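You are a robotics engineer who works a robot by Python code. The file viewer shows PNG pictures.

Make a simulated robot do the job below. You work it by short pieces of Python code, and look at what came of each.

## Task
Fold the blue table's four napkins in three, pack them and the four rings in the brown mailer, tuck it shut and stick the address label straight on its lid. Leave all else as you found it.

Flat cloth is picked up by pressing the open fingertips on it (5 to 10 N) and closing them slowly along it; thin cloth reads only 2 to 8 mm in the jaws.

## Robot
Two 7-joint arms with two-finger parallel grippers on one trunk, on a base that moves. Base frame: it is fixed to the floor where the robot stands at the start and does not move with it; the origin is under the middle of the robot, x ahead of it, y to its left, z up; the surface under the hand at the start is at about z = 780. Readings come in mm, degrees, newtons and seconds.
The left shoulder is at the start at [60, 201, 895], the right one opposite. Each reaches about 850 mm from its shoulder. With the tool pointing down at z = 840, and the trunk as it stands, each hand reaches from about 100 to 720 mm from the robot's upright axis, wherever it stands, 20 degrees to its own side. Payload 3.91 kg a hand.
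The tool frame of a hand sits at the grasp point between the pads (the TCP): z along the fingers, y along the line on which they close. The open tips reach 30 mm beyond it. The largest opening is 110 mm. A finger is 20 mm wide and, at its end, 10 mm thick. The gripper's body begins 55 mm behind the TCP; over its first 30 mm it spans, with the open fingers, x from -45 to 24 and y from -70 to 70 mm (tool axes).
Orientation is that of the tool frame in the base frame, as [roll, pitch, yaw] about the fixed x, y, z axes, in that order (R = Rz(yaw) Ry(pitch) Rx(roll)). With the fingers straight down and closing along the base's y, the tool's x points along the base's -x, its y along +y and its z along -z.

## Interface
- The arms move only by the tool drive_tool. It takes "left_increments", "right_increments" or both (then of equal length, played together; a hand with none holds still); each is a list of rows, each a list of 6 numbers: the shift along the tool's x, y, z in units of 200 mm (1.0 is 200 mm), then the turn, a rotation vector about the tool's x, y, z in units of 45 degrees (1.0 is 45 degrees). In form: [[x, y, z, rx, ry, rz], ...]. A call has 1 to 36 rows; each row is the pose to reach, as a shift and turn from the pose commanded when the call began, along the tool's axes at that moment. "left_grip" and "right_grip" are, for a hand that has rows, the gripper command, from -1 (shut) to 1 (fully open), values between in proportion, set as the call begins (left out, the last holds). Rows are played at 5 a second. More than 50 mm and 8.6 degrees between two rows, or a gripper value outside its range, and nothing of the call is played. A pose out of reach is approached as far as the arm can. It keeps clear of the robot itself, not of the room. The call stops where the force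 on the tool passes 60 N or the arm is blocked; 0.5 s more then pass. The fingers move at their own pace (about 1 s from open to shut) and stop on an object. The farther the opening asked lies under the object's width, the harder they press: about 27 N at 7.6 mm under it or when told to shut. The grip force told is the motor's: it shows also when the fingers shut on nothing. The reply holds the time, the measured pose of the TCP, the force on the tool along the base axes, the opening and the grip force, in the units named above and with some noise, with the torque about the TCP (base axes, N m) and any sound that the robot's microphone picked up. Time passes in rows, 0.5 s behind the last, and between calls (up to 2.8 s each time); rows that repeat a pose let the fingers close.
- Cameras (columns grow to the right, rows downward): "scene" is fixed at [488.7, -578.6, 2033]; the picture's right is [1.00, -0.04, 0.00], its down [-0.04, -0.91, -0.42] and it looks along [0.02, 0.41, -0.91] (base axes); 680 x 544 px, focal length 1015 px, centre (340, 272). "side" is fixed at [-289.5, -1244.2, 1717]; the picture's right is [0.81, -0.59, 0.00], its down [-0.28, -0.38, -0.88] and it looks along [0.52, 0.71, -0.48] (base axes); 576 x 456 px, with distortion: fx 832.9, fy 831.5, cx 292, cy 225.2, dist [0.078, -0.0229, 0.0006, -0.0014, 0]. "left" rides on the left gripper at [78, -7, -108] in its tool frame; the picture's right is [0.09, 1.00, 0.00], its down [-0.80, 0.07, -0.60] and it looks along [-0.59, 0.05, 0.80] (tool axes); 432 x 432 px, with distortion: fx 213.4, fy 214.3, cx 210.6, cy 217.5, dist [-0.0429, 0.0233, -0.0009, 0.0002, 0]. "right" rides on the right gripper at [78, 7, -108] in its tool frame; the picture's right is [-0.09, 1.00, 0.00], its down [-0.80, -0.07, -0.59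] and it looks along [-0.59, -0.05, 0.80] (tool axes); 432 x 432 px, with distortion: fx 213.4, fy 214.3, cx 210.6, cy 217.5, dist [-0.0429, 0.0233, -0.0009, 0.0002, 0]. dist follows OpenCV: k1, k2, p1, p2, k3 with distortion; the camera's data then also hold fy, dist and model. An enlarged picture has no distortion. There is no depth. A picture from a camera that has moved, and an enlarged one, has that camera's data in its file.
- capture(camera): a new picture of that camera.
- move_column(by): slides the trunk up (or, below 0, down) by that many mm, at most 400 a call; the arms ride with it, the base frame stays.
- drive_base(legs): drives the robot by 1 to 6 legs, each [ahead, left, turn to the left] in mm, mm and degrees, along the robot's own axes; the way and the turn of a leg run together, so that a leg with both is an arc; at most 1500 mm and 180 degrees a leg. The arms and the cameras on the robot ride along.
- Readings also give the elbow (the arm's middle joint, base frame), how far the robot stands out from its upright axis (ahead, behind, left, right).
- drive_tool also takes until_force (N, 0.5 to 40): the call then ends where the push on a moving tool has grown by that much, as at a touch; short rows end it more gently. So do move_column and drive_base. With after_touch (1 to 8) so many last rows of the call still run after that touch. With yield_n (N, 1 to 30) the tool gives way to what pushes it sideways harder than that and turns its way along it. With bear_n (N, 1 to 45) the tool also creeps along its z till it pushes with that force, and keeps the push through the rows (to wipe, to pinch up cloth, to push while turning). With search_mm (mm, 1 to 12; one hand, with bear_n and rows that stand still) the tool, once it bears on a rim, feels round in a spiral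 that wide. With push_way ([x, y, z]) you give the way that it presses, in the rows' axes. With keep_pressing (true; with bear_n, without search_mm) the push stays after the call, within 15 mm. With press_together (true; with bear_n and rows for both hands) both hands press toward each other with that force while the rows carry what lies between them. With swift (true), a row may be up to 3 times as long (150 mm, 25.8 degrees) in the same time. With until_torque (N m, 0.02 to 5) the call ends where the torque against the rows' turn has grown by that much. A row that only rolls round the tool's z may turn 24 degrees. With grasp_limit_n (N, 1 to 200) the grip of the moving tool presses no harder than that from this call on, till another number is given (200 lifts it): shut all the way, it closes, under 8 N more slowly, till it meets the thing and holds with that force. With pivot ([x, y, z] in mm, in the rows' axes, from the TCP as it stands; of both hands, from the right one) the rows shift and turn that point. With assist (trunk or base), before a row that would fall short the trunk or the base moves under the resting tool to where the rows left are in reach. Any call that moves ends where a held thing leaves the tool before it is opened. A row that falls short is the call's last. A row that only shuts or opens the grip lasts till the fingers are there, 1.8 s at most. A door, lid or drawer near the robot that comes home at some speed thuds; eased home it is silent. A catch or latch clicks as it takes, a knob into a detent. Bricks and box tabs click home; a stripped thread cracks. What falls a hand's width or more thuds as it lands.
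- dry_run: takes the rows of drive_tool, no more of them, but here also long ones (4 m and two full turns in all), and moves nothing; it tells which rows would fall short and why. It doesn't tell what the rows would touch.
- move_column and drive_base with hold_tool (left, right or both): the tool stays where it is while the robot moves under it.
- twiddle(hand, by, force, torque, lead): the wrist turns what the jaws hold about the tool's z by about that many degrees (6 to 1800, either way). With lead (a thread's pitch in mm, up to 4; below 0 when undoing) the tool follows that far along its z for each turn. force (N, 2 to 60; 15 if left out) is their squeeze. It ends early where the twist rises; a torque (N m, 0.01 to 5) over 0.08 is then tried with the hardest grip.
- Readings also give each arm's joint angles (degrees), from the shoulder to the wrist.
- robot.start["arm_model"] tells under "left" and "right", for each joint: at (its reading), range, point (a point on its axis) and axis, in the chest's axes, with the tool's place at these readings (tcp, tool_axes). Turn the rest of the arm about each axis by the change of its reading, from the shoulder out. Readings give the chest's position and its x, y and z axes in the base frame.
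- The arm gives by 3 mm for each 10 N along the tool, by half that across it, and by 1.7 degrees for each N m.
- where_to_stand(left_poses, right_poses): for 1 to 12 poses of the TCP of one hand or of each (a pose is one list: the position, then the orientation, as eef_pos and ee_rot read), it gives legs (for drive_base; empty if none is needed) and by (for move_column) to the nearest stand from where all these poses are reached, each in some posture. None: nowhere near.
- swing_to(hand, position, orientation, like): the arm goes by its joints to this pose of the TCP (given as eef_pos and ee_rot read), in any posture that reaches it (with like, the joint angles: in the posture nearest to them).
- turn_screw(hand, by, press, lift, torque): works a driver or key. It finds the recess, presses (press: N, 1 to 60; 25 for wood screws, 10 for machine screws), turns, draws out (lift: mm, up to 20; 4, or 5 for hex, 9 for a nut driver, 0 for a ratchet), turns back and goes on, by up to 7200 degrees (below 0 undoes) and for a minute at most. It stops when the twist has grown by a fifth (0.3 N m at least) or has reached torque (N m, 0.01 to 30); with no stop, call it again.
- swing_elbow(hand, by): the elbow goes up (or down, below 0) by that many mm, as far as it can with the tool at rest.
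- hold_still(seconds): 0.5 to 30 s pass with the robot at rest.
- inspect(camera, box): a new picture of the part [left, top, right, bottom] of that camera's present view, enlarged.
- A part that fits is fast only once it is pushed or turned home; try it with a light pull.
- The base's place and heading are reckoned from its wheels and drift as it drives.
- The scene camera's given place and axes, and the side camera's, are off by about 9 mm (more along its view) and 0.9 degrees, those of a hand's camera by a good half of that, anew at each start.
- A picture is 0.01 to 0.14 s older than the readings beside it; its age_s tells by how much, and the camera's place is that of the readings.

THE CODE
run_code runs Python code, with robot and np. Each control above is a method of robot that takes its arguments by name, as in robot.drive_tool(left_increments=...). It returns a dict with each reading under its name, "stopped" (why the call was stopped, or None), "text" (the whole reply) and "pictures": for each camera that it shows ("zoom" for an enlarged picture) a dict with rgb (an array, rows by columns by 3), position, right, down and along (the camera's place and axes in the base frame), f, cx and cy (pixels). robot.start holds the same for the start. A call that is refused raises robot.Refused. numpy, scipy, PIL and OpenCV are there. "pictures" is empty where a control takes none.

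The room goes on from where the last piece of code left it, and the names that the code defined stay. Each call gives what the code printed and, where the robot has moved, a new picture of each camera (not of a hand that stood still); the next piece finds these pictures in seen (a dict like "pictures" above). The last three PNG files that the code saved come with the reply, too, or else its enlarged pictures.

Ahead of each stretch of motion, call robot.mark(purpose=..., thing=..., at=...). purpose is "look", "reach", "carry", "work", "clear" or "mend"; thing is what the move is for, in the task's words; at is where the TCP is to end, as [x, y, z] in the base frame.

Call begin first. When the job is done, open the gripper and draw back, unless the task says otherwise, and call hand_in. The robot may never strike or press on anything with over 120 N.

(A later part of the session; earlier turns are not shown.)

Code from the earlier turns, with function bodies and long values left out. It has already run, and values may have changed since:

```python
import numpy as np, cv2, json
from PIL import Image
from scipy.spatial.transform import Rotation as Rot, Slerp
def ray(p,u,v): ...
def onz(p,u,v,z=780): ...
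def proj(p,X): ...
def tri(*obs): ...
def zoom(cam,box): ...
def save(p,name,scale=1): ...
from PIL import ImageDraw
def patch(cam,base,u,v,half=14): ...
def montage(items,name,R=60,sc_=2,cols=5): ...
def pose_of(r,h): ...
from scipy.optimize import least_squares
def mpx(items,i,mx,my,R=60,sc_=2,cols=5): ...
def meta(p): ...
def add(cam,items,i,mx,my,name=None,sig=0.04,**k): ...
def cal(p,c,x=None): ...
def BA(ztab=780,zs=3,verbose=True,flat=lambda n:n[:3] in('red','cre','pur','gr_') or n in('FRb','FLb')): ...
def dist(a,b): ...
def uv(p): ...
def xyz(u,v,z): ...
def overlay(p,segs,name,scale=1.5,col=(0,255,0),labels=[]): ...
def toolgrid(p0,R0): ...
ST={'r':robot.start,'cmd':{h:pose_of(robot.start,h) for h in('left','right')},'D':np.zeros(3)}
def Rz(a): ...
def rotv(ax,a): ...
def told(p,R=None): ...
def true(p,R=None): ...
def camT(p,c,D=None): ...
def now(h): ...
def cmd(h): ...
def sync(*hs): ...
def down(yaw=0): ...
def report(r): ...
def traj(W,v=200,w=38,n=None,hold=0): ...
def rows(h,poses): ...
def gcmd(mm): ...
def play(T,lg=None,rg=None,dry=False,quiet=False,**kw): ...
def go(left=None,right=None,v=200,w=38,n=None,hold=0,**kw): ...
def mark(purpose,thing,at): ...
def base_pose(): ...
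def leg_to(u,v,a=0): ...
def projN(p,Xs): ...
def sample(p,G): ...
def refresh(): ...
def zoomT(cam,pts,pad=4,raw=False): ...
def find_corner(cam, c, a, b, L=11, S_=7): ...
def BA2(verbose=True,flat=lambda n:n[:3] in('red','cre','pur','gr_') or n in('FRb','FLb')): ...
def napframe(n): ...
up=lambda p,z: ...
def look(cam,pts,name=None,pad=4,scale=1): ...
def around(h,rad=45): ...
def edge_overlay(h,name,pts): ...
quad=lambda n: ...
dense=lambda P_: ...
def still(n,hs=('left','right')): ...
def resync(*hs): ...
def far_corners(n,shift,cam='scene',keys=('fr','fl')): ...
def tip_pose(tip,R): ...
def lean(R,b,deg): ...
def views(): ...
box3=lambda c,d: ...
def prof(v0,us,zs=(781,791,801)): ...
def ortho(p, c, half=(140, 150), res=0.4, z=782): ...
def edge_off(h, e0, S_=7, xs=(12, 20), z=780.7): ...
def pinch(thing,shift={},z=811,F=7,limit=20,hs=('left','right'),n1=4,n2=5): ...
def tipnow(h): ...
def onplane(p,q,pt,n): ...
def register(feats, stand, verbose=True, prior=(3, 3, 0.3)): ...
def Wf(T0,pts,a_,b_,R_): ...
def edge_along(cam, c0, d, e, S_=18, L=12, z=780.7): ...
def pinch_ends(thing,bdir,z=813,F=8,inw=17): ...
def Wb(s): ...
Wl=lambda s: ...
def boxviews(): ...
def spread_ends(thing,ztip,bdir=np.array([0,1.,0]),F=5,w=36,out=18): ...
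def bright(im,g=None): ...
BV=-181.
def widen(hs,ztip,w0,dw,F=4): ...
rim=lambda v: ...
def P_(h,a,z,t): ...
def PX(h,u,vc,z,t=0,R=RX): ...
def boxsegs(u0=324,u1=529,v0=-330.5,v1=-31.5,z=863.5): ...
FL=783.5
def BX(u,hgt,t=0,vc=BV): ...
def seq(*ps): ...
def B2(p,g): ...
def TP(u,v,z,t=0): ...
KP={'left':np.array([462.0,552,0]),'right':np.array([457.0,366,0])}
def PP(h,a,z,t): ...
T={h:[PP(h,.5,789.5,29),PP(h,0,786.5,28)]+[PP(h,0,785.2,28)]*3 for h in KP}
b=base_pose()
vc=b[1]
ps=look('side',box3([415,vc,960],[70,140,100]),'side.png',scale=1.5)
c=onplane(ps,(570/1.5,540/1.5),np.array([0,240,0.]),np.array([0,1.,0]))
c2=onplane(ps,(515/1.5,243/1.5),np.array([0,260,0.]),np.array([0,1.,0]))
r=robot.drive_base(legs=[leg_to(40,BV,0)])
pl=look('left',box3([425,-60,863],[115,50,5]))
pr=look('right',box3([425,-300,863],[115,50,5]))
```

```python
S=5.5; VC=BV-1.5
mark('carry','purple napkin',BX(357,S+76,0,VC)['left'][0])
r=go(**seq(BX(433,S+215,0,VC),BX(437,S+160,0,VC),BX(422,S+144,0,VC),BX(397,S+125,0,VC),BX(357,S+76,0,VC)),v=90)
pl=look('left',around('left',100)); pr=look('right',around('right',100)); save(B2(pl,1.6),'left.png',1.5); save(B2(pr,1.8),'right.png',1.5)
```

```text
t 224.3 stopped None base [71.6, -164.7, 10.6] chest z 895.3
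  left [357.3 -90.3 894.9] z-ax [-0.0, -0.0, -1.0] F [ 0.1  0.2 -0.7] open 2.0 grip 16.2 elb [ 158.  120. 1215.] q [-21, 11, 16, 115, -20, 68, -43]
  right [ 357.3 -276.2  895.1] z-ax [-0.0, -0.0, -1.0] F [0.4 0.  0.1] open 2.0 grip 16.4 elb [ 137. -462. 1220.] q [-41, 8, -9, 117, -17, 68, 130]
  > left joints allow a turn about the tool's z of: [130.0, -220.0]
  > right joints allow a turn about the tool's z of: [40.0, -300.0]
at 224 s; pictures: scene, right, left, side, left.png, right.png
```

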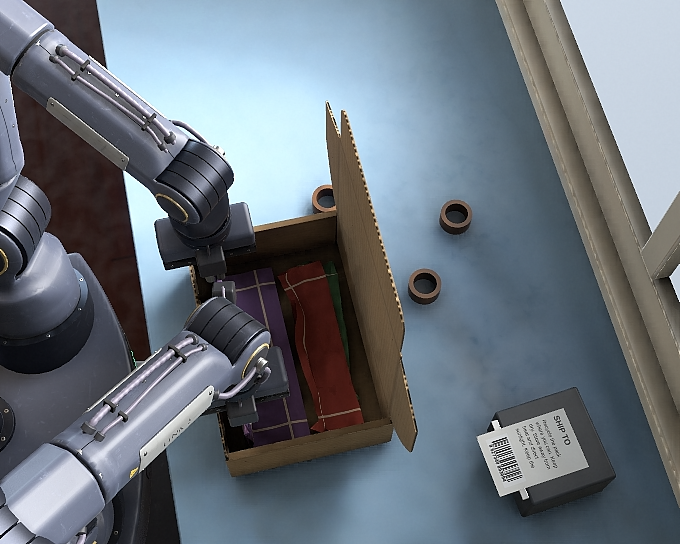

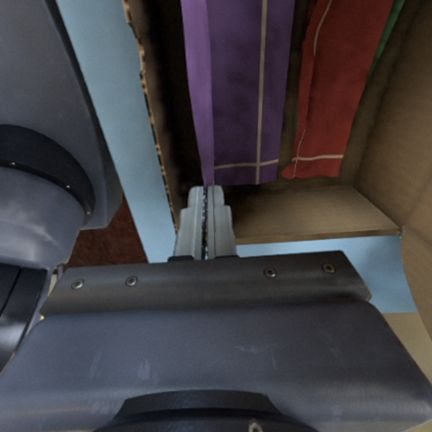

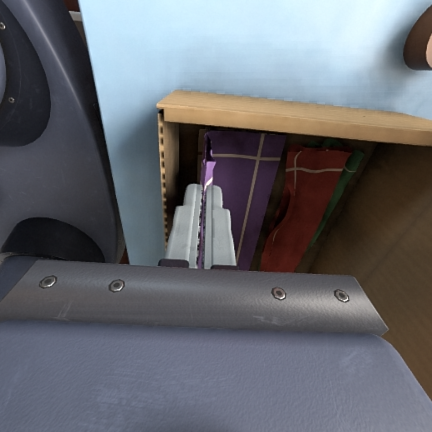

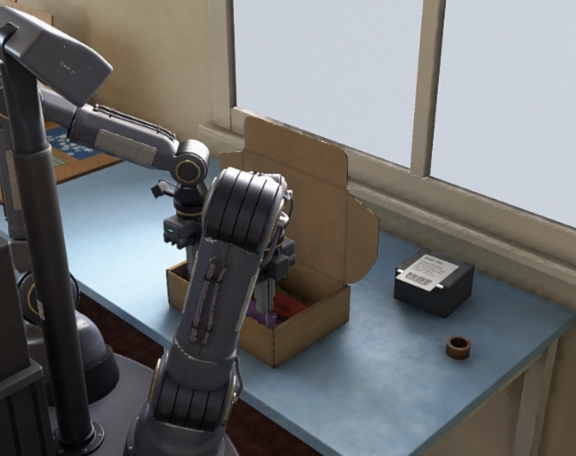

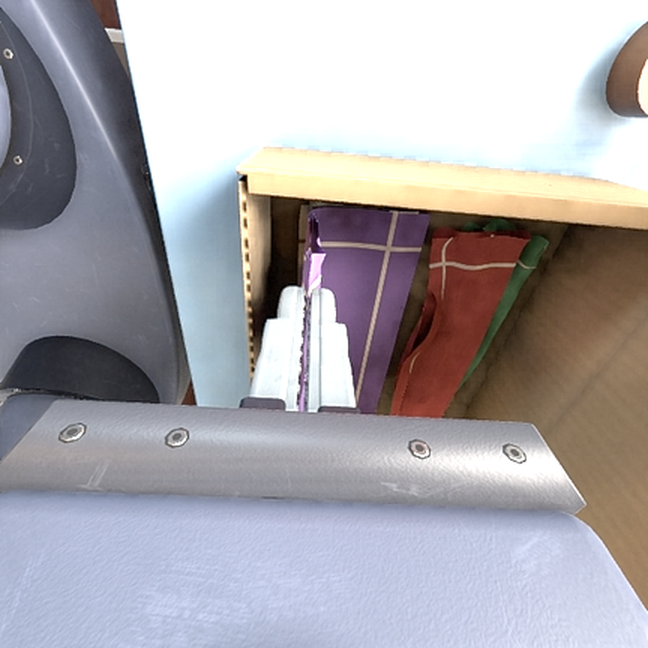

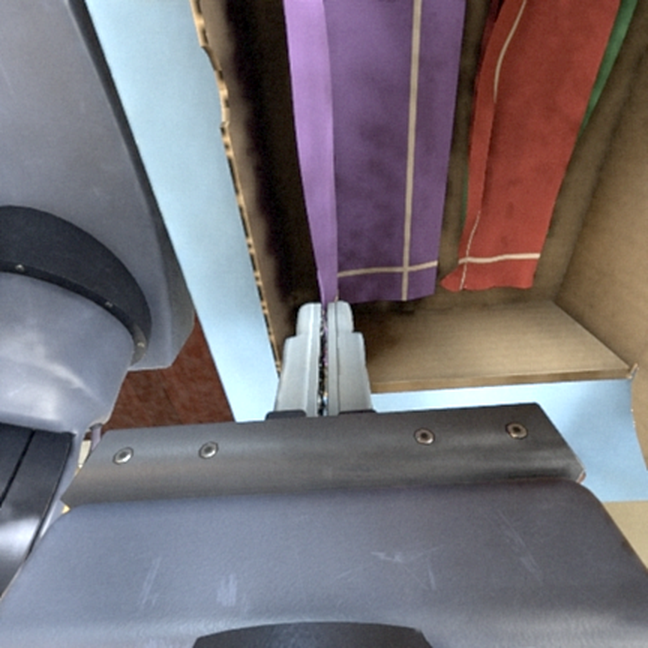

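```python
es=[onz(p,q[0]/1.5,q[1]/1.5,792) for p,q in ((pl,(421,250)),(pl,(385,370)),(pr,(437,265)),(pr,(458,70)))]; print(es)
e0=np.mean([e[0] for e in es]); print(e0)
uf=float(np.clip(e0-7,415,426))
mark('carry','purple napkin',BX(uf,S+14,12,VC)['left'][0])
r=go(**seq(BX(358,S+63,2,VC),BX(368,S+52,5,VC),BX(392,S+32,9,VC),BX(uf,S+14,12,VC)),v=80)
pl=look('left',around('left',100)); pr=look('right',around('right',100)); save(B2(pl,1.6),'left.png',1.5); save(B2(pr,1.8),'right.png',1.5)
```

```text
[array([431.9, -84. , 792. ]), array([ 430.3, -194.5,  792. ]), array([ 432.1, -283.4,  792. ]), array([ 432., -181.,  792.])]
431.57709131018015
t 226.6 stopped None base [71.6, -164.7, 10.6] chest z 895.3
  left [431.4 -90.2 832.3] z-ax [-0.2, -0.0, -0.98] F [ 0.5  0.4 -0.9] open 2.0 grip 16.8 elb [ 265.   90. 1184.] q [-14, 30, 12, 101, -20, 70, -52]
  right [ 431.2 -276.   832.2] z-ax [-0.2, 0.0, -0.98] F [0.2 0.1 0.1] open 2.0 grip 16.0 elb [ 241. -402. 1203.] q [-30, 28, -12, 103, -10, 68, 116]
  > left joints allow a turn about the tool's z of: [160.0, -300.0]
  > right joints allow a turn about the tool's z of: [120.0, -340.0]
at 227 s; pictures: scene, right, left, side, left.png, right.png
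```

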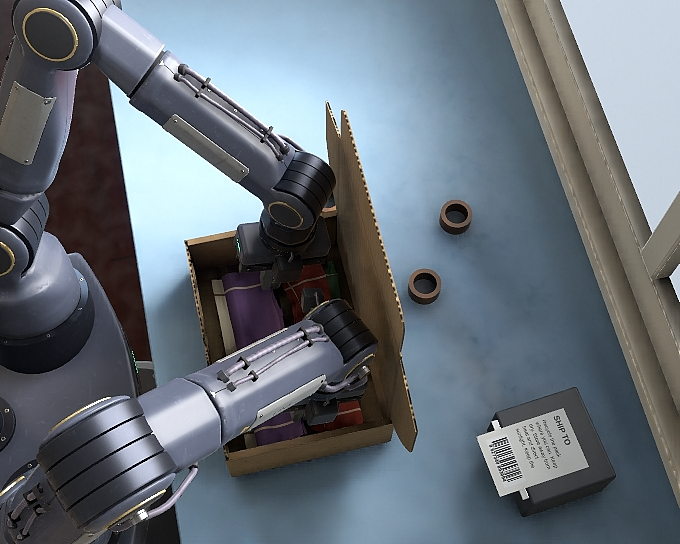

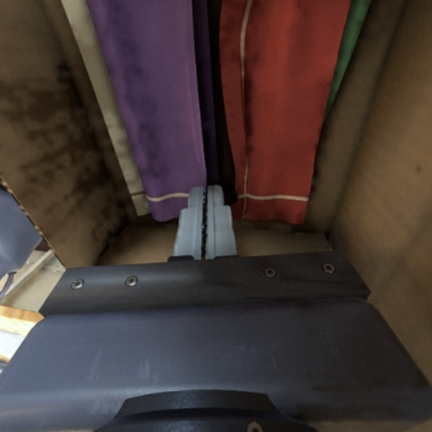

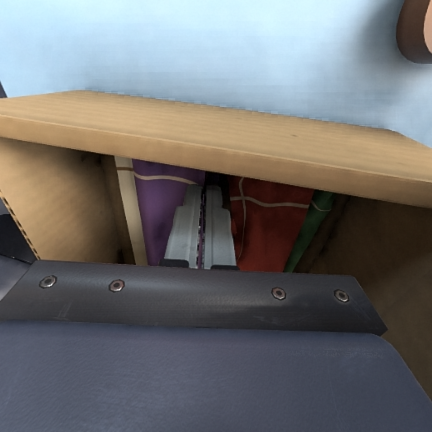

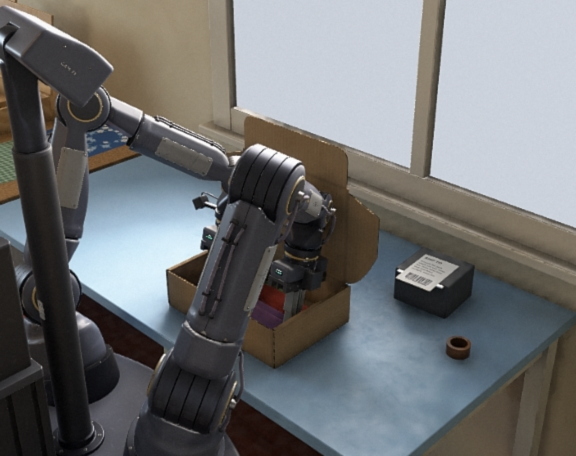

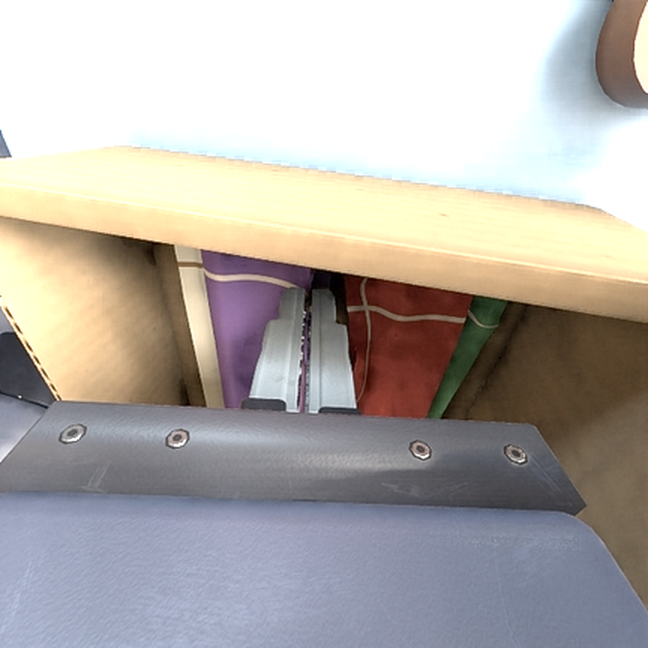

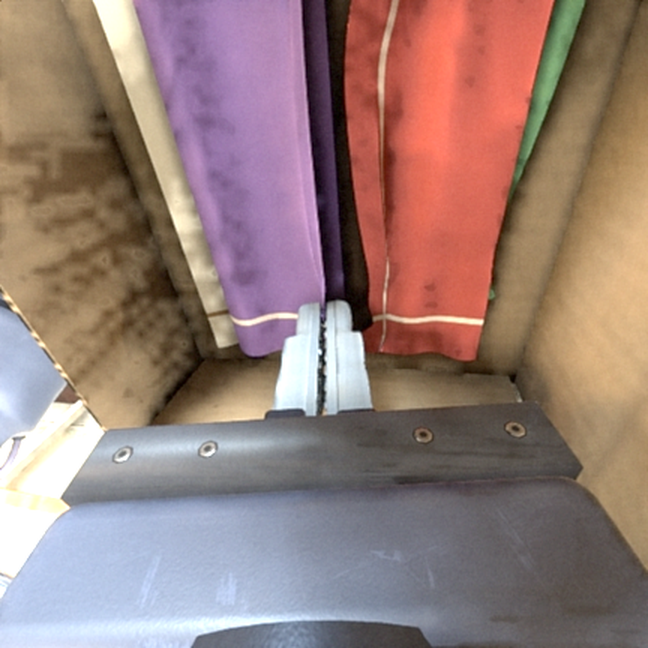

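```python
def orthoU(p,u,v0,v1,z0,z1,res=.5):
    vs=np.arange(v1,v0,-res); zs=np.arange(z1,z0,-res); V,Z=np.meshgrid(vs,zs)
    G=np.stack([np.full_like(V,u),V,Z],-1); I=sample(p,G); I[((G-p['position'])@p['along'])<10]=0
    im=Image.fromarray(I); d=ImageDraw.Draw(im)
    for v in range(int(v0//10+1)*10,int(v1),10):
        x=(v1-v)/res; d.line([x,0,x,10 if v%50==0 else 4],fill=(255,255,0))
        if v%50==0: d.text((x-10,12),str(v),fill=(255,255,0))
    for z in range(int(z0//10+1)*10,int(z1),10):
        y=(z1-z)/res; d.line([0,y,10 if z%50==0 else 4,y],fill=(255,255,0))
        if z%50==0: d.text((12,y-5),str(z),fill=(255,255,0))
    for v in range(int(v0//20+1)*20,int(v1),20):
        for z in range(int(z0//20+1)*20,int(z1),20):
            x=(v1-v)/res;y=(z1-z)/res; d.line([x-2,y,x+2,y],fill=(0,255,0)); d.line([x,y-2,x,y+2],fill=(0,255,0))
    return im
ps=look('side',box3([527,-355,1000],[5,55,145])); orthoU(B2(ps,1.5),526,-420,-270,840,1160,.35).save('w.png')
ps=look('side',box3([527,-20,1060],[5,70,90])); orthoU(B2(ps,1.5),526,-110,50,940,1160,.35).save('w2.png')
am=robot.start['arm_model']['left']; 
for k,v in (am.items() if isinstance(am,dict) else enumerate(am)): print(k,v)
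print({k:v for k,v in ST['r'].items() if k not in('pictures','text')})
```

```text
at [-36.49, 26.51, -2.88, 60.58, -15.74, 103.83, 31.44]
range [[-129.0, 129.0], [-84.0, 118.0], [-147.0, 147.0], [2.0, 152.0], [-164.0, 164.0], [-115.0, 115.0], [-172.0, 172.0]]
point [[59.0, 146.6, -151.0], [58.8, 201.9, 0.2], [95.1, 207.8, 94.7], [179.7, 221.5, 315.2], [262.4, 170.9, 339.3], [438.0, 63.5, 390.4], [438.1, 63.4, 320.4]]
axis [[-0.0012, 0.3434, 0.9392], [0.5951, 0.7551, -0.2753], [-0.3576, -0.058, -0.9321], [0.5581, 0.7869, -0.2631], [-0.8279, 0.5066, -0.241], [0.5219, 0.853, 0.0002], [-0.0017, 0.0008, 1.0]]
slides [False, False, False, False, False, False, False]
tcp [438.4, 63.3, 185.4]
tool_axes [[-1.0, 0.0003, -0.0017], [0.0003, 1.0, -0.0008], [0.0017, -0.0008, -1.0]]
{'stopped': None, 'time_s': 226.6, 'left_eef_pos': [439.4, -16.1, 832.3], 'left_ee_rot': [-168.2, 0.2, 100.2], 'left_contact_force': [0.4, 0.5, -0.9], 'left_torque': [-0.07, 0.06, 0.0], 'left_opening': 2.0, 'left_finger_force': 16.8, 'left_joint angles': [-14.1, 30.2, 12.1, 101.2, -19.6, 70.2, -52.5], 'left_elbow': [244.0, 132.0, 1184.0], 'right_eef_pos': [472.0, -199.0, 832.2], 'right_ee_rot': [-168.3, -0.1, 100.2], 'right_contact_force': [0.2, 0.1, 0.1], 'right_torque': [-0.04, 0.02, 0.0], 'right_opening': 2.0, 'right_finger_force': 16.0, 'right_joint angles': [-29.8, 28.1, -12.0, 102.8, -9.7, 67.5, 115.7], 'right_elbow': [307.0, -357.0, 1203.0], "left joints allow a turn about the tool's z of": [160.0, -300.0], "right joints allow a turn about the tool's z of": [120.0, -340.0], 'trunk travel left (down, up)': [-340.0, 250.0], 'robot x, y, heading': [71.6, -164.7, 10.6], 'stands out': [490.0, 290.0, 330.0, 300.0], 'chest position': [71.8, -167.3, 895.3], 'chest axes': [[0.9834, 0.1817, -0.0019], [-0.1817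, 0.9834, 0.0], [0.0019, 0.0004, 1.0]]}
at 227 s; pictures: w.png, w2.png
```

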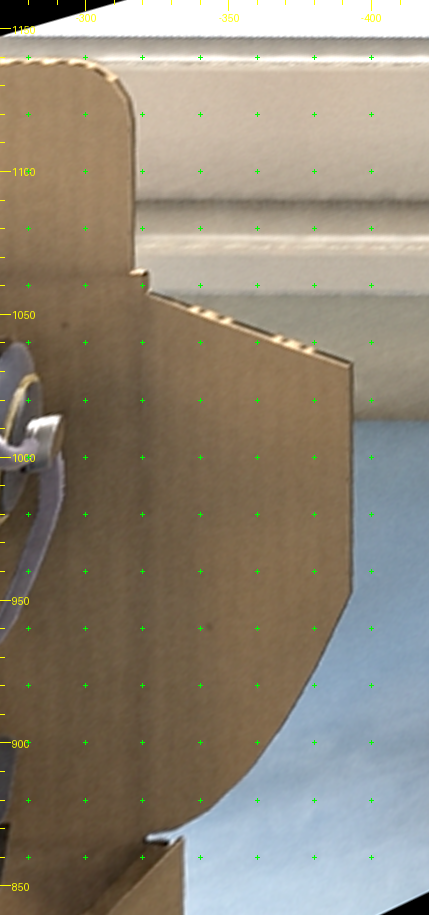

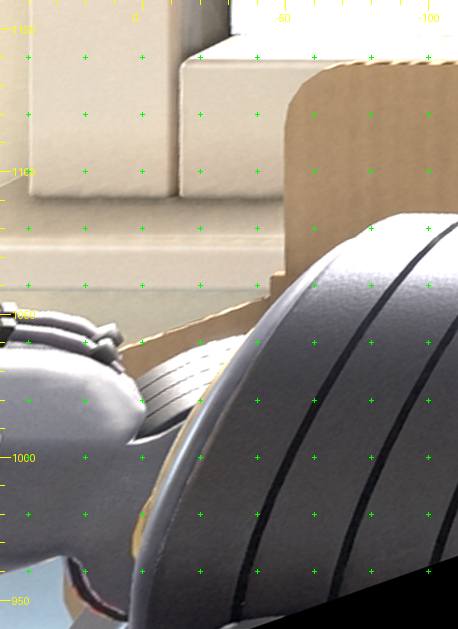

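```python
AM={h:{k:np.array(v,float) for k,v in robot.start['arm_model'][h].items()} for h in('left','right')}
def chest_now():
    r=ST['r']; return true(np.array(r['chest position'],float),np.array(r['chest axes'],float).T)
def fk(h,q,C):
    m=AM[h]; R=np.eye(3); t=np.zeros(3); P=[];A=[]
    for i in range(7):
        p=R@m['point'][i]+t; a=R@m['axis'][i]; a/=np.linalg.norm(a); P.append(p);A.append(a)
        Ri=Rot.from_rotvec(a*np.radians(q[i]-m['at'][i])).as_matrix(); R=Ri@R; t=Ri@(t-p)+p
    c,Rc_=C
    return Rc_@(R@m['tcp']+t)+c, Rc_@R@m['tool_axes'].T, np.array(P)@Rc_.T+c, np.array(A)@Rc_.T
def ik(h,q,pose,C,it=25):
    q=np.array(q,float); lo,hi=AM[h]['range'].T
    for k in range(it):
        p,R,P,A=fk(h,q,C); e=np.r_[(pose[0]-p)/1000,Rot.from_matrix(pose[1]@R.T).as_rotvec()*.3]
        if np.linalg.norm(e)<2e-4: break
        J=np.vstack([np.cross(A,(p-P)/1000).T,A.T*.3]); free=np.ones(7,bool)
        for _ in range(3):
            Jf=J*free; dq=np.degrees(Jf.T@np.linalg.solve(Jf@Jf.T+1e-4*np.eye(6),e)); dq*=min(1,8/max(abs(dq).max(),1e-9))
            bad=((q+dq<lo)|(q+dq>hi))&free
            if not bad.any(): break
            free&=~bad
        q=np.clip(q+dq,lo,hi)
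    return q,np.linalg.norm(e)*1000
def boxpts(x,y,z,st=8):
    g=[np.linspace(a,b,max(2,int(np.ceil((b-a)/st))+1)) for a,b in(x,y,z)]
    G=np.stack(np.meshgrid(*g,indexing='ij'),-1); m=np.ones(G.shape[:3],bool); m[1:-1,1:-1,1:-1]=False; return G[m]
def handpts(h,o):
    cy=-7 if h=='left' else 7; D={}
    D['finger']=np.vstack([boxpts((-10,10),sorted((s*o/2,s*(o/2+t))),z,5) for s in(1,-1) for t,z in((10,(0,30)),(15,(-40,0)),(18,(-55,-40)))])
    w=max(56,o/2+18); D['body']=np.vstack([boxpts((-24,24),(-w,w),(-100,-55)),boxpts((-45,-24),(-18,18),(-95,-55))])
    D['camera']=np.vstack([boxpts((62,105),(cy-20,cy+20),(-130,-85)),boxpts((24,78),(cy-10,cy+10),(-135,-110))])
    a=np.linspace(0,2*np.pi,24,endpoint=False); D['link']=np.array([[42*np.cos(t),42*np.sin(t),z] for t in a for z in np.arange(-190,-99,10)])
    return D
from scipy.spatial import cKDTree
WING=np.array([(1,0),(3,10),(9,20),(27,39),(56,56),(87,71),(166,71),(192,0)],float)
MB={'u0':324.,'u1':529.,'v0':-330.5,'v1':-31.5,'top':863.5,'hu':527.5,'hz':863.,'vl':-44.,'vr':-319.,'L':199.}
def lidframe(th):
    t=np.radians(th); return np.array([MB['hu'],0,MB['hz']]),np.array([-np.sin(t),0,np.cos(t)]),np.array([-np.cos(t),0,-np.sin(t)])  # hinge, along the lid, inner normal
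def wingpt(side,s,w,th,ph):
    H,es,en=lidframe(th); sg=1 if side=='left' else -1; p=np.radians(ph)
    return H+es*s+np.array([0,MB['vl'] if sg>0 else MB['vr'],0])+w*(np.array([0,sg,0])*np.cos(p)+en*np.sin(p))
def flappt(v,w,th,ps_):
    H,es,en=lidframe(th); p=np.radians(ps_); return H+es*MB['L']+[0,v,0]+w*(es*np.cos(p)+en*np.sin(p))
def world(th=0,phl=0,phr=0,psi=0,skip=()):
    H,es,en=lidframe(th); W={}
    W['lid']=np.array([H+es*s+[0,v,0] for s in np.arange(0,MB['L'],5) for v in np.linspace(MB['vr'],MB['vl'],56)])
    W['flap']=np.array([flappt(v,w,th,psi) for w in np.arange(0,74,4.8) for v in np.linspace(MB['vr']+4,MB['vl']-4,54)])
    for sd,ph in(('left',phl),('right',phr)):
        W['wing '+sd]=np.array([wingpt(sd,s,w,th,ph) for s in np.arange(1,192,4) for w in np.linspace(0,np.interp(s,WING[:,0],WING[:,1]),16)])
    W['box']=np.vstack([boxpts((MB['u0'],MB['u0']+3),(MB['v0'],MB['v1']),(780,MB['top']),5),boxpts((MB['u1']-3,MB['u1']),(MB['v0'],MB['v1']),(780,MB['top']),5),boxpts((MB['u0'],MB['u1']),(MB['v0'],MB['v0']+8),(780,MB['top']),5),boxpts((MB['u0'],MB['u1']),(MB['v1']-8,MB['v1']),(780,MB['top']),5)])
    W['dispenser']=np.vstack([boxpts((650,780),(-462,-328),(780,856),6),boxpts((624,660),(-442,-360),(852,856),6)])
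    for n,c in RINGS.items(): W[n]=np.array([[c[0]+22*np.cos(t),c[1]+22*np.sin(t),z] for t in np.linspace(0,6.28,24) for z in(c[2]-10,c[2],c[2]+11)])
    return {k:cKDTree(v) for k,v in W.items() if k not in skip}
RINGS={'R1':np.array([526.8,21.9,791]),'R2':np.array([696,-39.5,791]),'R3':np.array([627,-133,791.]),'R4':np.array([594,-535,791.])}
def clear(h,poses,Wd,o=60,q0=None,C=None,show=45,verbose=True):
    C=C or chest_now(); q=np.array(ST['r'][h+'_joint angles'] if q0 is None else q0,float); HP=handpts(h,o); best={}; Q=[]; emax=0
    for i,(p,R) in enumerate(poses):
        q,e=ik(h,q,(p,R),C); Q.append(q); emax=max(emax,e); _,_,P,A=fk(h,q,C); Wi=Wd(i) if callable(Wd) else Wd
        parts={k:(v@R.T+p,0) for k,v in HP.items()}
        parts['wrist']=(np.array([P[5]+A[5]*t for t in(-20,0,20)]),42); parts['forearm']=(np.linspace(P[3],P[5],30),44); parts['elbow']=(P[3][None],65)
        for k,(X,rad) in parts.items():
            for n,t in Wi.items():
                d=t.query(X)[0].min()-rad
                if d<best.get((k,n),(1e9,))[0]: best[(k,n)]=(d,i)
            d=X[:,2].min()-rad-780
            if d<best.get((k,'table'),(1e9,))[0]: best[(k,'table')]=(d,i)
    Q=np.array(Q)
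    if verbose: print(h,len(poses),'rows ikerr %.1f'%emax,'q end',q.round().astype(int).tolist(),'qmin',Q.min(0).round().astype(int).tolist(),'qmax',Q.max(0).round().astype(int).tolist(),'elbow',P[3].round(),'\n    ',[(a,b,int(round(d)),i) for (a,b),(d,i) in sorted(best.items(),key=lambda x:x[1][0]) if d<show])
    return q
C=chest_now()
for h in('left','right'):
    p,R,P,A=fk(h,ST['r'][h+'_joint angles'],C); print(p-now(h)[0],np.abs(R-now(h)[1]).max(),P[3],true(ST['r'][h+'_elbow']),P[1])
# test of the posture guess on the last move, played backwards
for h in('left','right'):
    q=ST['r'][h+'_joint angles']
    for s_ in (BX(392,S+32,9,VC),BX(357,S+76,0,VC),BX(397,S+125,0,VC),BX(425,1035-FL,0,-168)): q,e=ik(h,q,s_[h],C); print(h,q.round(),round(e,1))
```

```text
[-1.1  0.7  0.6] 0.001337850381897293 [ 265.3   90.4 1183.8] [ 265.2   90.  1184. ] [100.6  28.  895.4]
[-0.8  0.8  0.9] 0.001716697589482509 [ 241.3 -401.7 1202.7] [ 240.9 -402.4 1203. ] [ 102.7 -374.8  895.6]
left [-16.  23.  13. 108. -19.  69. -49.] 0.0
left [-21.  11.  16. 115. -20.  68. -43.] 0.0
left [-21.  13.  16. 102. -20.  78. -48.] 0.0
left [-22.  15.  17.  78. -20. 100. -53.] 0.1
right [-34.  21. -12. 110. -11.  66. 120.] 0.0
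right [-42.   8. -10. 117. -17.  67. 130.] 0.0
right [-41.  10. -11. 104. -16.  77. 125.] 0.0
right [-43.  15.  -9.  78. -14.  99. 123.] 0.2
at 227 s; pictures: none, as the robot has not moved
```

```python
def tiltR(az,t,cam='low'):
    d=Rz(az)@np.array([1.,0,0]); return rotv(np.cross([0,0,1.],d),t)@down(az-180 if cam=='low' else az)
def ringpose(c,az,t,cam='low',back=0,lift=0,t0=None):
    # c: ring centre; the grip was taken at tilt t0
    t0=t if t0 is None else t0; d=Rz(az)@np.array([1.,0,0]); s=np.sin(np.radians(t0)); R=tiltR(az,t,cam)
    off=-d*11*s+np.array([0,0,-7.5+10*s]); off=rotv(np.cross([0,0,1.],d),t-t0)@off
    return tip_pose(np.array(c,float)+off-back*R[:,2]+[0,0,lift],R)
def traj_from(h,start,W,v=200,w=38):
    s=ST['cmd'][h]; ST['cmd'][h]=told(*start)
    try: return traj({h:W},v,w)[h]
    finally: ST['cmd'][h]=s
Wd=world()
L0=PX('left',427,VC,828,9); R0=PX('right',427,VC,828,9)
WL1=[tip_pose([425,-75,890],tiltR(90,6)),tip_pose([455,30,893],tiltR(90,20)),tip_pose([512,55,858],tiltR(90,25)),ringpose(RINGS['R1'],90,25,back=32)]
WR1=[tip_pose([425,-295,890],down(-78)),tip_pose([455,-430,895],down(-50)),tip_pose([560,-525,865],down(-15)),ringpose(RINGS['R4'],180,0,back=32)]
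qL=clear('left',traj_from('left',L0,WL1+[ringpose(RINGS['R1'],90,25)]),world(skip=('R1',)),64)
qR=clear('right',traj_from('right',R0,WR1+[ringpose(RINGS['R4'],180,0)]),world(skip=('R4',)),64)
print('place R1'); q=clear('left',traj_from('left',ringpose(RINGS['R1'],90,25),[ringpose(RINGS['R1'],90,25,back=45),tip_pose([450,35,895],tiltR(90,22)),tip_pose([400,-95,890],tiltR(90,19)),ringpose([397,-125,811],90,19,t0=25)]),world(skip=('R1',)),56,qL)
st=ringpose([397,-125,811],90,19,t0=25,lift=90)
for az2,t2 in((90,40),(100,42),(80,40),(90,48)):
    print('R2',az2,t2); W=[tip_pose([400,-20,930],tiltR(180,10)),tip_pose([470,90,900],tiltR(110,20,'up')),tip_pose([600,70,860],tiltR(az2,t2,'up')),ringpose(RINGS['R2'],az2,t2,'up',back=45),ringpose(RINGS['R2'],az2,t2,'up')]
    q2=clear('left',traj_from('left',st,W),world(skip=('R1','R2')),64,q)
for az3,t3 in((90,57),(80,57),(70,57),(80,62),(90,62)):
    print('R3',az3,t3); W=[tip_pose([620,-20,835],tiltR(az3,t3,'up')),ringpose(RINGS['R3'],az3,t3,'up',back=45),ringpose(RINGS['R3'],az3,t3,'up')]
    clear('left',traj_from('left',tip_pose([600,70,860],tiltR(90,48,'up')),W),world(skip=('R1','R2','R3')),64,q2)
```

```text
left 11 rows ikerr 0.2 q end [10, 29, 5, 93, 3, 58, -97] qmin [-15, 9, 5, 89, -20, 58, -98] qmax [11, 29, 14, 104, 3, 72, -52] elbow [ 263.  157. 1163.] 
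     [('finger', 'table', 4, 10), ('body', 'wing left', 15, 9), ('link', 'wing left', 18, 9), ('wrist', 'flap', 25, 0), ('finger', 'wing left', 27, 5), ('finger', 'box', 27, 3), ('wrist', 'wing left', 30, 10), ('wrist', 'lid', 30, 0), ('body', 'lid', 33, 0), ('forearm', 'flap', 35, 0), ('link', 'flap', 39, 0), ('link', 'lid', 40, 0), ('forearm', 'lid', 40, 0), ('finger', 'lid', 43, 0)]
right 18 rows ikerr 0.1 q end [6, 38, -12, 71, -13, 67, -10] qmin [-34, 9, -17, 68, -18, 67, -10] qmax [6, 38, -11, 104, -13, 76, 116] elbow [ 310. -485. 1139.] 
     [('finger', 'table', 4, 17), ('body', 'wing right', 21, 6), ('wrist', 'flap', 23, 0), ('finger', 'box', 25, 1), ('wrist', 'lid', 26, 0), ('body', 'lid', 30, 0), ('forearm', 'flap', 31, 0), ('wrist', 'wing right', 31, 0), ('finger', 'wing right', 32, 7), ('forearm', 'lid', 33, 0), ('link', 'lid', 35, 0), ('link', 'flap', 35, 0), ('body', 'dispenser', 38, 17), ('link', 'wing right', 41, 6), ('finger', 'lid', 41, 0), ('forearm', 'wing right', 45, 0)]
place R1
left 13 rows ikerr 0.0 q end [-10, 18, 15, 118, -8, 45, -61] qmin [-10, 6, 5, 90, -8, 45, -97] qmax [10, 28, 16, 118, 3, 72, -61] elbow [ 205.  122. 1203.] 
     [('body', 'wing left', 5, 2), ('finger', 'table', 19, 0), ('link', 'wing left', 20, 0), ('body', 'box', 22, 12), ('finger', 'box', 25, 12), ('finger', 'wing left', 27, 3), ('camera', 'box', 30, 12), ('wrist', 'wing left', 39, 0)]
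R2 90 40
left 50 rows ikerr 0.2 q end [4, 60, 0, 43, 20, 79, 81] qmin [-17, -1, -5, 38, -24, 61, -56] qmax [14, 60, 17, 112, 20, 87, 100] elbow [ 393.  108. 1045.] 
     [('finger', 'table', 4, 49), ('camera', 'wing left', 23, 38), ('forearm', 'wing left', 35, 49), ('finger', 'box', 42, 0)]
R2 100 42
left 49 rows ikerr 0.2 q end [5, 55, 0, 54, 24, 68, 85] qmin [-17, -1, -5, 52, -24, 61, -56] qmax [15, 55, 17, 112, 24, 76, 100] elbow [ 376.  117. 1070.] 
     [('finger', 'table', 4, 48), ('camera', 'wing left', 25, 36), ('forearm', 'wing left', 42, 48), ('finger', 'box', 42, 0), ('body', 'table', 43, 48)]
R2 80 40
left 52 rows ikerr 0.2 q end [4, 67, 1, 29, 18, 92, 77] qmin [-17, 0, -5, 16, -24, 61, -56] qmax [14, 70, 17, 112, 18, 102, 100] elbow [ 412.   95. 1009.] 
     [('finger', 'table', 4, 51), ('camera', 'wing left', 22, 38), ('forearm', 'wing left', 27, 51), ('finger', 'box', 42, 0)]
R2 90 48
left 52 rows ikerr 0.2 q end [7, 62, 1, 43, 27, 81, 77] qmin [-17, 0, -5, 37, -24, 61, -56] qmax [18, 62, 17, 112, 27, 88, 100] elbow [ 396.  120. 1032.] 
     [('finger', 'table', 4, 51), ('camera', 'wing left', 25, 36), ('body', 'table', 34, 51), ('finger', 'box', 42, 0)]
R3 90 57
left 8 rows ikerr 0.2 q end [6, 53, 7, 72, 36, 62, 70] qmin [6, 42, 2, 63, 28, 62, 68] qmax [18, 53, 7, 72, 36, 85, 70] elbow [ 368.  124. 1079.] 
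     [('finger', 'table', 4, 7), ('forearm', 'wing left', 9, 7), ('body', 'table', 20, 7), ('body', 'wing left', 42, 3), ('body', 'box', 42, 7), ('body', 'lid', 44, 5)]
R3 80 57
left 8 rows ikerr 0.0 q end [5, 58, 7, 61, 31, 74, 69] qmin [5, 43, 2, 55, 27, 74, 67] qmax [17, 58, 7, 61, 31, 91, 70] elbow [ 386.  113. 1056.] 
     [('finger', 'table', 4, 7), ('forearm', 'wing left', 9, 7), ('body', 'table', 20, 7)]
R3 70 57
left 9 rows ikerr 0.0 q end [3, 64, 7, 49, 28, 87, 68] qmin [3, 44, 1, 41, 26, 87, 65] qmax [17, 64, 7, 59, 28, 102, 69] elbow [ 404.   96. 1029.] 
     [('forearm', 'wing left', 2, 8), ('finger', 'table', 4, 8), ('body', 'table', 20, 8)]
R3 80 62
left 8 rows ikerr 0.0 q end [7, 60, 9, 60, 34, 76, 67] qmin [7, 44, 2, 54, 28, 76, 66] qmax [18, 60, 9, 60, 34, 92, 68] elbow [ 390.  121. 1044.] 
     [('finger', 'table', 4, 7), ('body', 'table', 13, 7), ('forearm', 'wing left', 18, 7), ('link', 'table', 36, 7)]
R3 90 62
left 8 rows ikerr 0.2 q end [8, 54, 9, 72, 39, 64, 66] qmin [8, 42, 2, 63, 29, 64, 66] qmax [19, 54, 9, 72, 39, 86, 68] elbow [ 371.  134. 1068.] 
     [('finger', 'table', 4, 7), ('body', 'table', 13, 7), ('forearm', 'wing left', 19, 7), ('link', 'table', 36, 7), ('body', 'box', 42, 6), ('body', 'wing left', 43, 4), ('body', 'lid', 44, 6)]
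at 227 s; pictures: none, as the robot has not moved
```

```python
mark('clear','purple napkin',L0[0])
T=traj({'left':[PX('left',425.5,VC,807,12),L0],'right':[PX('right',425.5,VC,807,12),R0]},v=90); T={h:[cmd(h)]+T[h] for h in T}
r=play(T,lg=20,rg=20,quiet=True)
WL1=[tip_pose([424,-72,890],tiltR(90,6)),tip_pose([450,42,893],tiltR(90,20)),tip_pose([508,64,858],tiltR(90,25)),ringpose(RINGS['R1'],90,25,back=32)]
WR1=[tip_pose([422,-295,890],down(-76)),tip_pose([445,-440,895],down(-48)),tip_pose([555,-532,865],down(-15)),ringpose(RINGS['R4'],180,0,back=32)]
T=traj({'left':WL1,'right':WR1},v=200,w=40)
clear('left',T['left'],Wd,64,show=25); clear('right',T['right'],Wd,64,show=25)
mark('reach','rings',WL1[-1][0])
r=play(T,lg=64,rg=64)
def circ(c,z,r_=22): 
    P=[np.array([c[0]+r_*np.cos(t),c[1]+r_*np.sin(t),z]) for t in np.linspace(0,2*np.pi,37)]; return list(zip(P[:-1],P[1:]))
pl=look('left',box3(RINGS['R1'],[45,40,15])); overlay(pl,circ(RINGS['R1'],802),'left.png')
pr=look('right',box3(RINGS['R4'],[40,45,15])); overlay(pr,circ(RINGS['R4'],802),'right.png')
p=look('scene',box3([425,-185,800],[105,150,20])); save(B2(p,1.6),'scene.png',1.5)
```

```text
left 14 rows ikerr 0.0 q end [10, 27, 5, 90, 3, 64, -97] qmin [-15, 8, 4, 89, -20, 64, -100] qmax [12, 27, 14, 104, 4, 73, -52] elbow [ 249.  157. 1170.] 
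     [('body', 'wing left', 15, 13), ('finger', 'R1', 18, 13), ('link', 'wing left', 21, 13), ('wrist', 'flap', 23, 0)]
right 14 rows ikerr 0.1 q end [4, 36, -13, 68, -12, 72, -11] qmin [-34, 8, -19, 68, -19, 70, -11] qmax [4, 36, -10, 104, -12, 75, 115] elbow [ 302. -480. 1147.] 
     [('finger', 'R4', 17, 13), ('finger', 'box', 24, 1)]
t 231.9 stopped None base [71.6, -164.7, 10.6] chest z 895.3
  left [526.4  42.4 844.2] z-ax [0.0, -0.42, -0.91] F [-0.   0.3 -0.6] open 63.6 grip 0.0 elb [ 247.  156. 1172.] q [10, 26, 5, 91, 3, 63, -97]
  right [ 593.8 -536.   845.4] z-ax [0.0, -0.0, -1.0] F [0.5 0.1 0.5] open 64.4 grip 0.0 elb [ 299. -482. 1149.] q [4, 36, -12, 68, -13, 72, -10]
  > left joints allow a turn about the tool's z of: [120.0, -310.0]
  > right joints allow a turn about the tool's z of: [220.0, -180.0]
at 232 s; pictures: scene, right, left, side, left.png, right.png, scene.png
```

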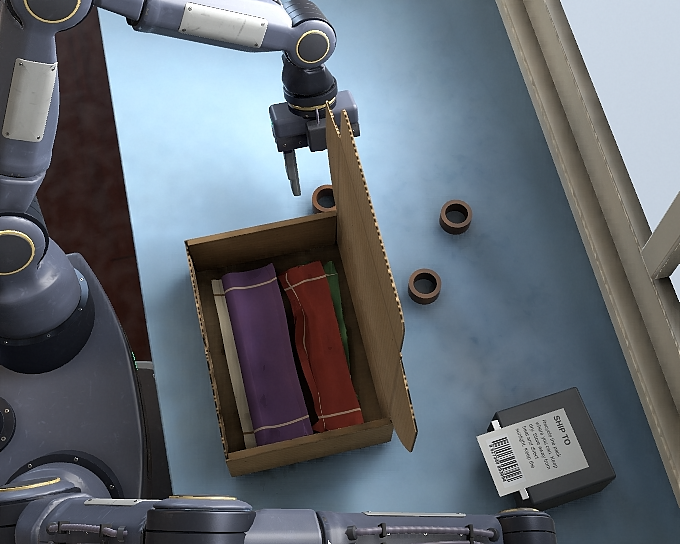

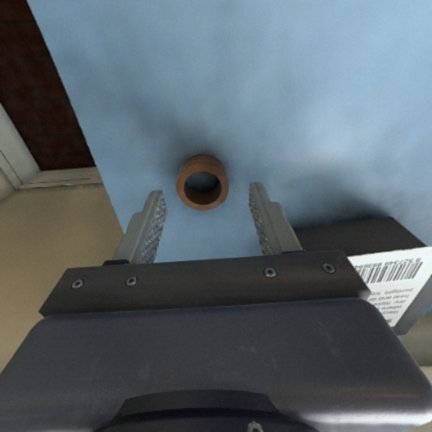

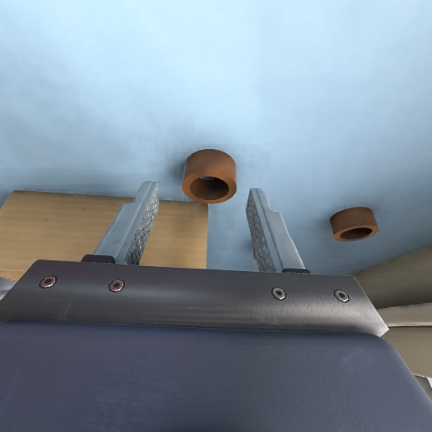

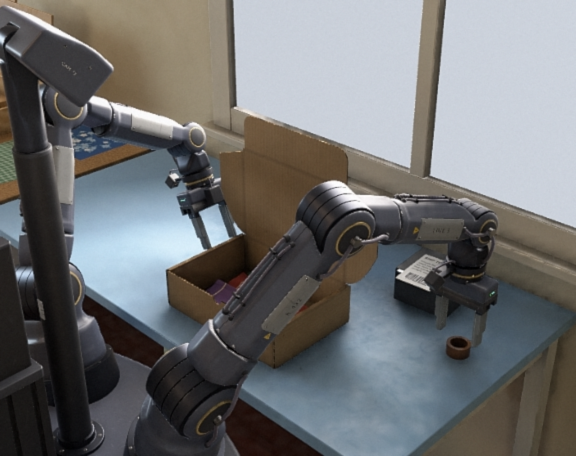

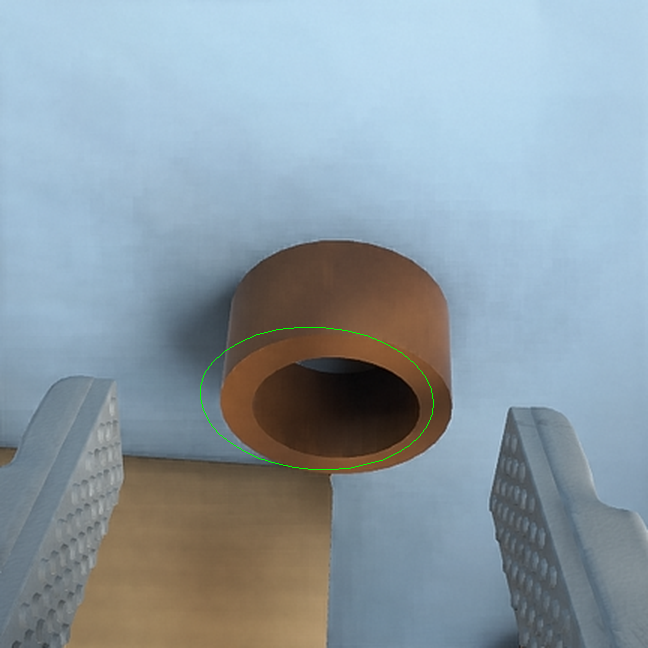

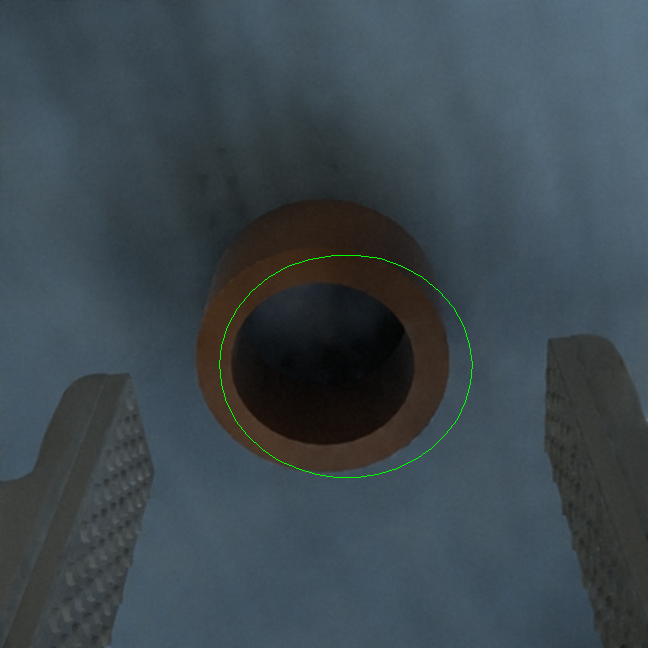

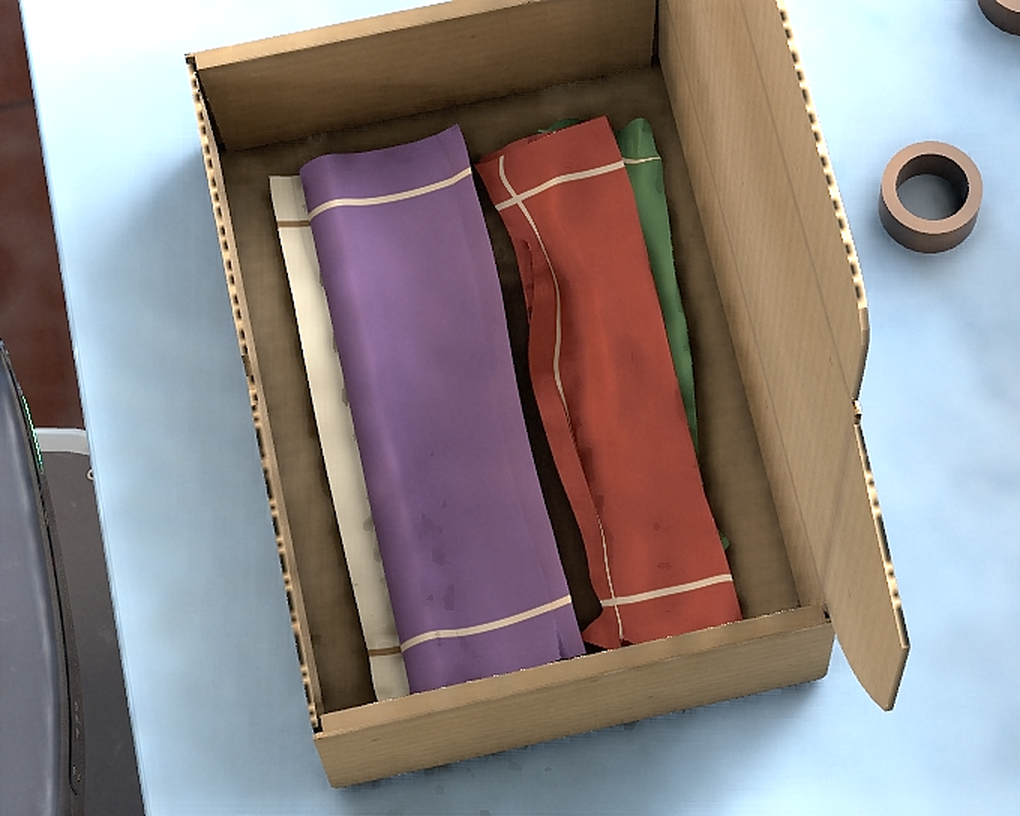

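```python
def ringfit(p,pts,z=802,s=1.5):
    P=np.array([onz(p,x/s,y/s,z)[:2] for x,y in pts]); A=np.c_[2*P,np.ones(len(P))]; c=np.linalg.lstsq(A,(P**2).sum(1),rcond=None)[0]
    return np.array([c[0],c[1],791.]),np.sqrt(c[2]+c[0]**2+c[1]**2)
c1,r1=ringfit(pl,[(253,405),(419,408),(335,358),(337,457)]); c4,r4=ringfit(pr,[(232,362),(414,362),(323,283),(323,444)]); print(c1,r1,c4,r4,ST['D'])
ob=[(told(c1),RINGS['R1']),(told(c4),RINGS['R4'])]
D0=ST['D'].copy()
def res(D):
    M=Rz(D[2])@Rz(10.1); return np.r_[np.ravel([(M@c+np.r_[D[:2],0]-t)[:2] for t,c in ob]),(D-D0)/np.array([6,6,.6])]
s=least_squares(res,D0); print(s.x,s.fun); t1,t4=told(c1),told(c4); ST['D']=s.x
c1,c4=true(t1),true(t4); print(c1,c4,base_pose())
mark('reach','rings',ringpose(c1,90,25)[0])
r=go(left=[ringpose(c1,90,25,back=18),ringpose(c1,90,25)],right=[ringpose(c4,180,0,back=18),ringpose(c4,180,0)],v=110,quiet=True)
r=play(still(3),lg=30,rg=30,grasp_limit_n=14)
```

```text
[530.7  20.5 791. ] 15.73073746446933 [ 592.5 -538.7  791. ] 15.799689761275348 [-1.1 -3.4  0.1]
[ 1.9 -0.4 -0.5] [-0.1 -0.9 -0.   0.8  0.5  0.5 -0.9]
[527.   22.8 791. ] [ 593.9 -535.8  791. ] [  41.2 -173.6    1. ]
t 235.8 stopped None base [71.6, -164.7, 10.6] chest z 895.4
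  left [526.5  29.9 815.3] z-ax [0.0, -0.42, -0.91] F [0.8 0.3 1.9] open 41.4 grip 13.2 elb [ 259.  155. 1163.] q [10, 30, 5, 93, 3, 58, -97]
  right [ 594.2 -536.5  814.4] z-ax [-0.0, 0.0, -1.0] F [ 0.6  0.1 -0.1] open 43.3 grip 13.1 elb [ 309. -485. 1140.] q [6, 38, -13, 71, -12, 68, -10]
  > left joints allow a turn about the tool's z of: [120.0, -310.0]
  > right joints allow a turn about the tool's z of: [220.0, -180.0]
at 236 s; pictures: scene, right, left, side
```

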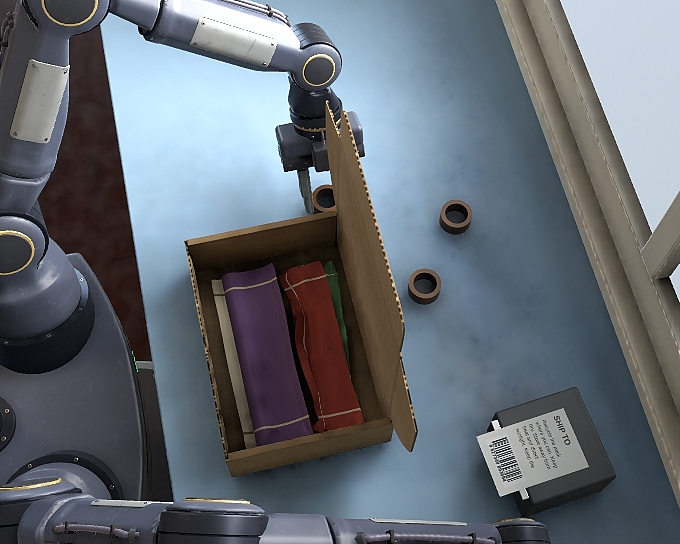

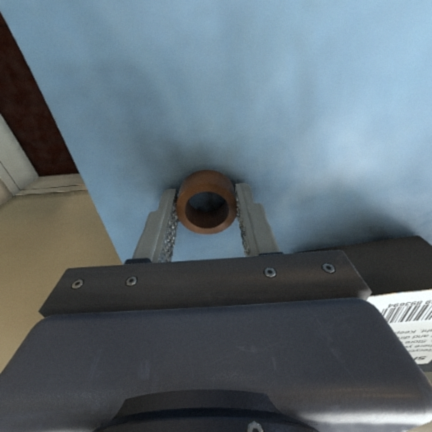

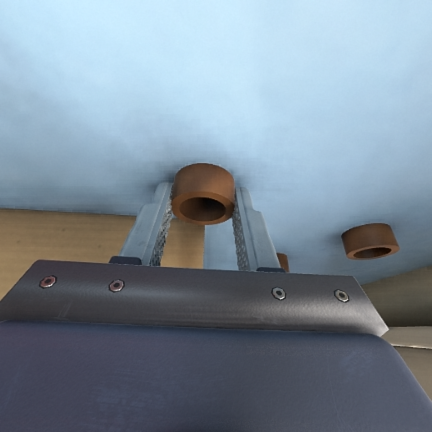

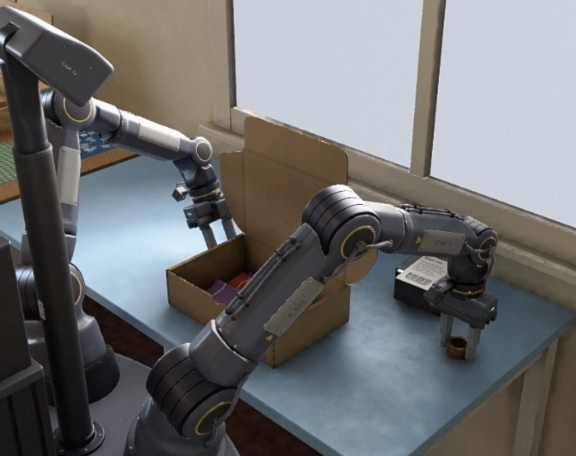

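```python
PL1=np.array([399.,-122,807]); PL4=np.array([399.,-258,806])
WL=[ringpose(c1,90,25,back=30,lift=0),tip_pose([478,62,870],tiltR(90,24)),tip_pose([425,0,903],tiltR(90,21)),tip_pose([400,-110,888],tiltR(90,20)),ringpose(PL1,90,20,t0=25,lift=20),ringpose(PL1,90,20,t0=25)]
WR=[ringpose(c4,180,0,lift=30),tip_pose([530,-520,870],down(0)),tip_pose([430,-410,900],down(0)),tip_pose([401,-275,886],down(0)),ringpose(PL4,180,0,lift=20),ringpose(PL4,180,0)]
T=traj({'left':WL,'right':WR},v=200,w=40); Wd=world(skip=('R1','R4'))
clear('left',T['left'],Wd,44,show=30); clear('right',T['right'],Wd,44,show=30)
mark('carry','rings',WL[-1][0])
r=play(T)
pl=look('left',around('left',70)); pr=look('right',around('right',70)); save(B2(pl,1.6),'left.png',1.3); save(B2(pr,1.6),'right.png',1.3)
```

```text
left 15 rows ikerr 0.2 q end [-8, 19, 15, 118, -7, 44, -63] qmin [-9, 6, 5, 89, -7, 44, -99] qmax [12, 29, 17, 118, 3, 72, -63] elbow [ 205.  123. 1201.] 
     [('body', 'wing left', 16, 0), ('link', 'wing left', 19, 0), ('finger', 'table', 19, 0), ('body', 'box', 20, 14), ('camera', 'box', 26, 14)]
right 15 rows ikerr 0.2 q end [-27, 21, 0, 116, -22, 55, 43] qmin [-28, 6, -13, 69, -22, 55, -10] qmax [5, 37, 2, 116, -13, 75, 43] elbow [ 210. -432. 1211.] 
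     [('finger', 'table', 18, 14), ('body', 'box', 22, 14), ('finger', 'box', 25, 11)]
t 239.2 stopped None base [71.6, -164.7, 10.6] chest z 895.3
  left [ 398.3 -117.   831. ] z-ax [0.0, -0.35, -0.94] F [ 0.1  0.2 -0.9] open 41.4 grip 13.2 elb [ 204.  123. 1201.] q [-8, 19, 16, 118, -7, 44, -63]
  right [ 399.5 -257.9  828.9] z-ax [-0.0, 0.0, -1.0] F [0.4 0.2 0. ] open 43.3 grip 12.4 elb [ 209. -434. 1211.] q [-27, 21, 1, 115, -22, 56, 43]
  > left joints allow a turn about the tool's z of: [160.0, -300.0]
  > right joints allow a turn about the tool's z of: [210.0, -260.0]
at 239 s; pictures: scene, right, left, side, left.png, right.png
```

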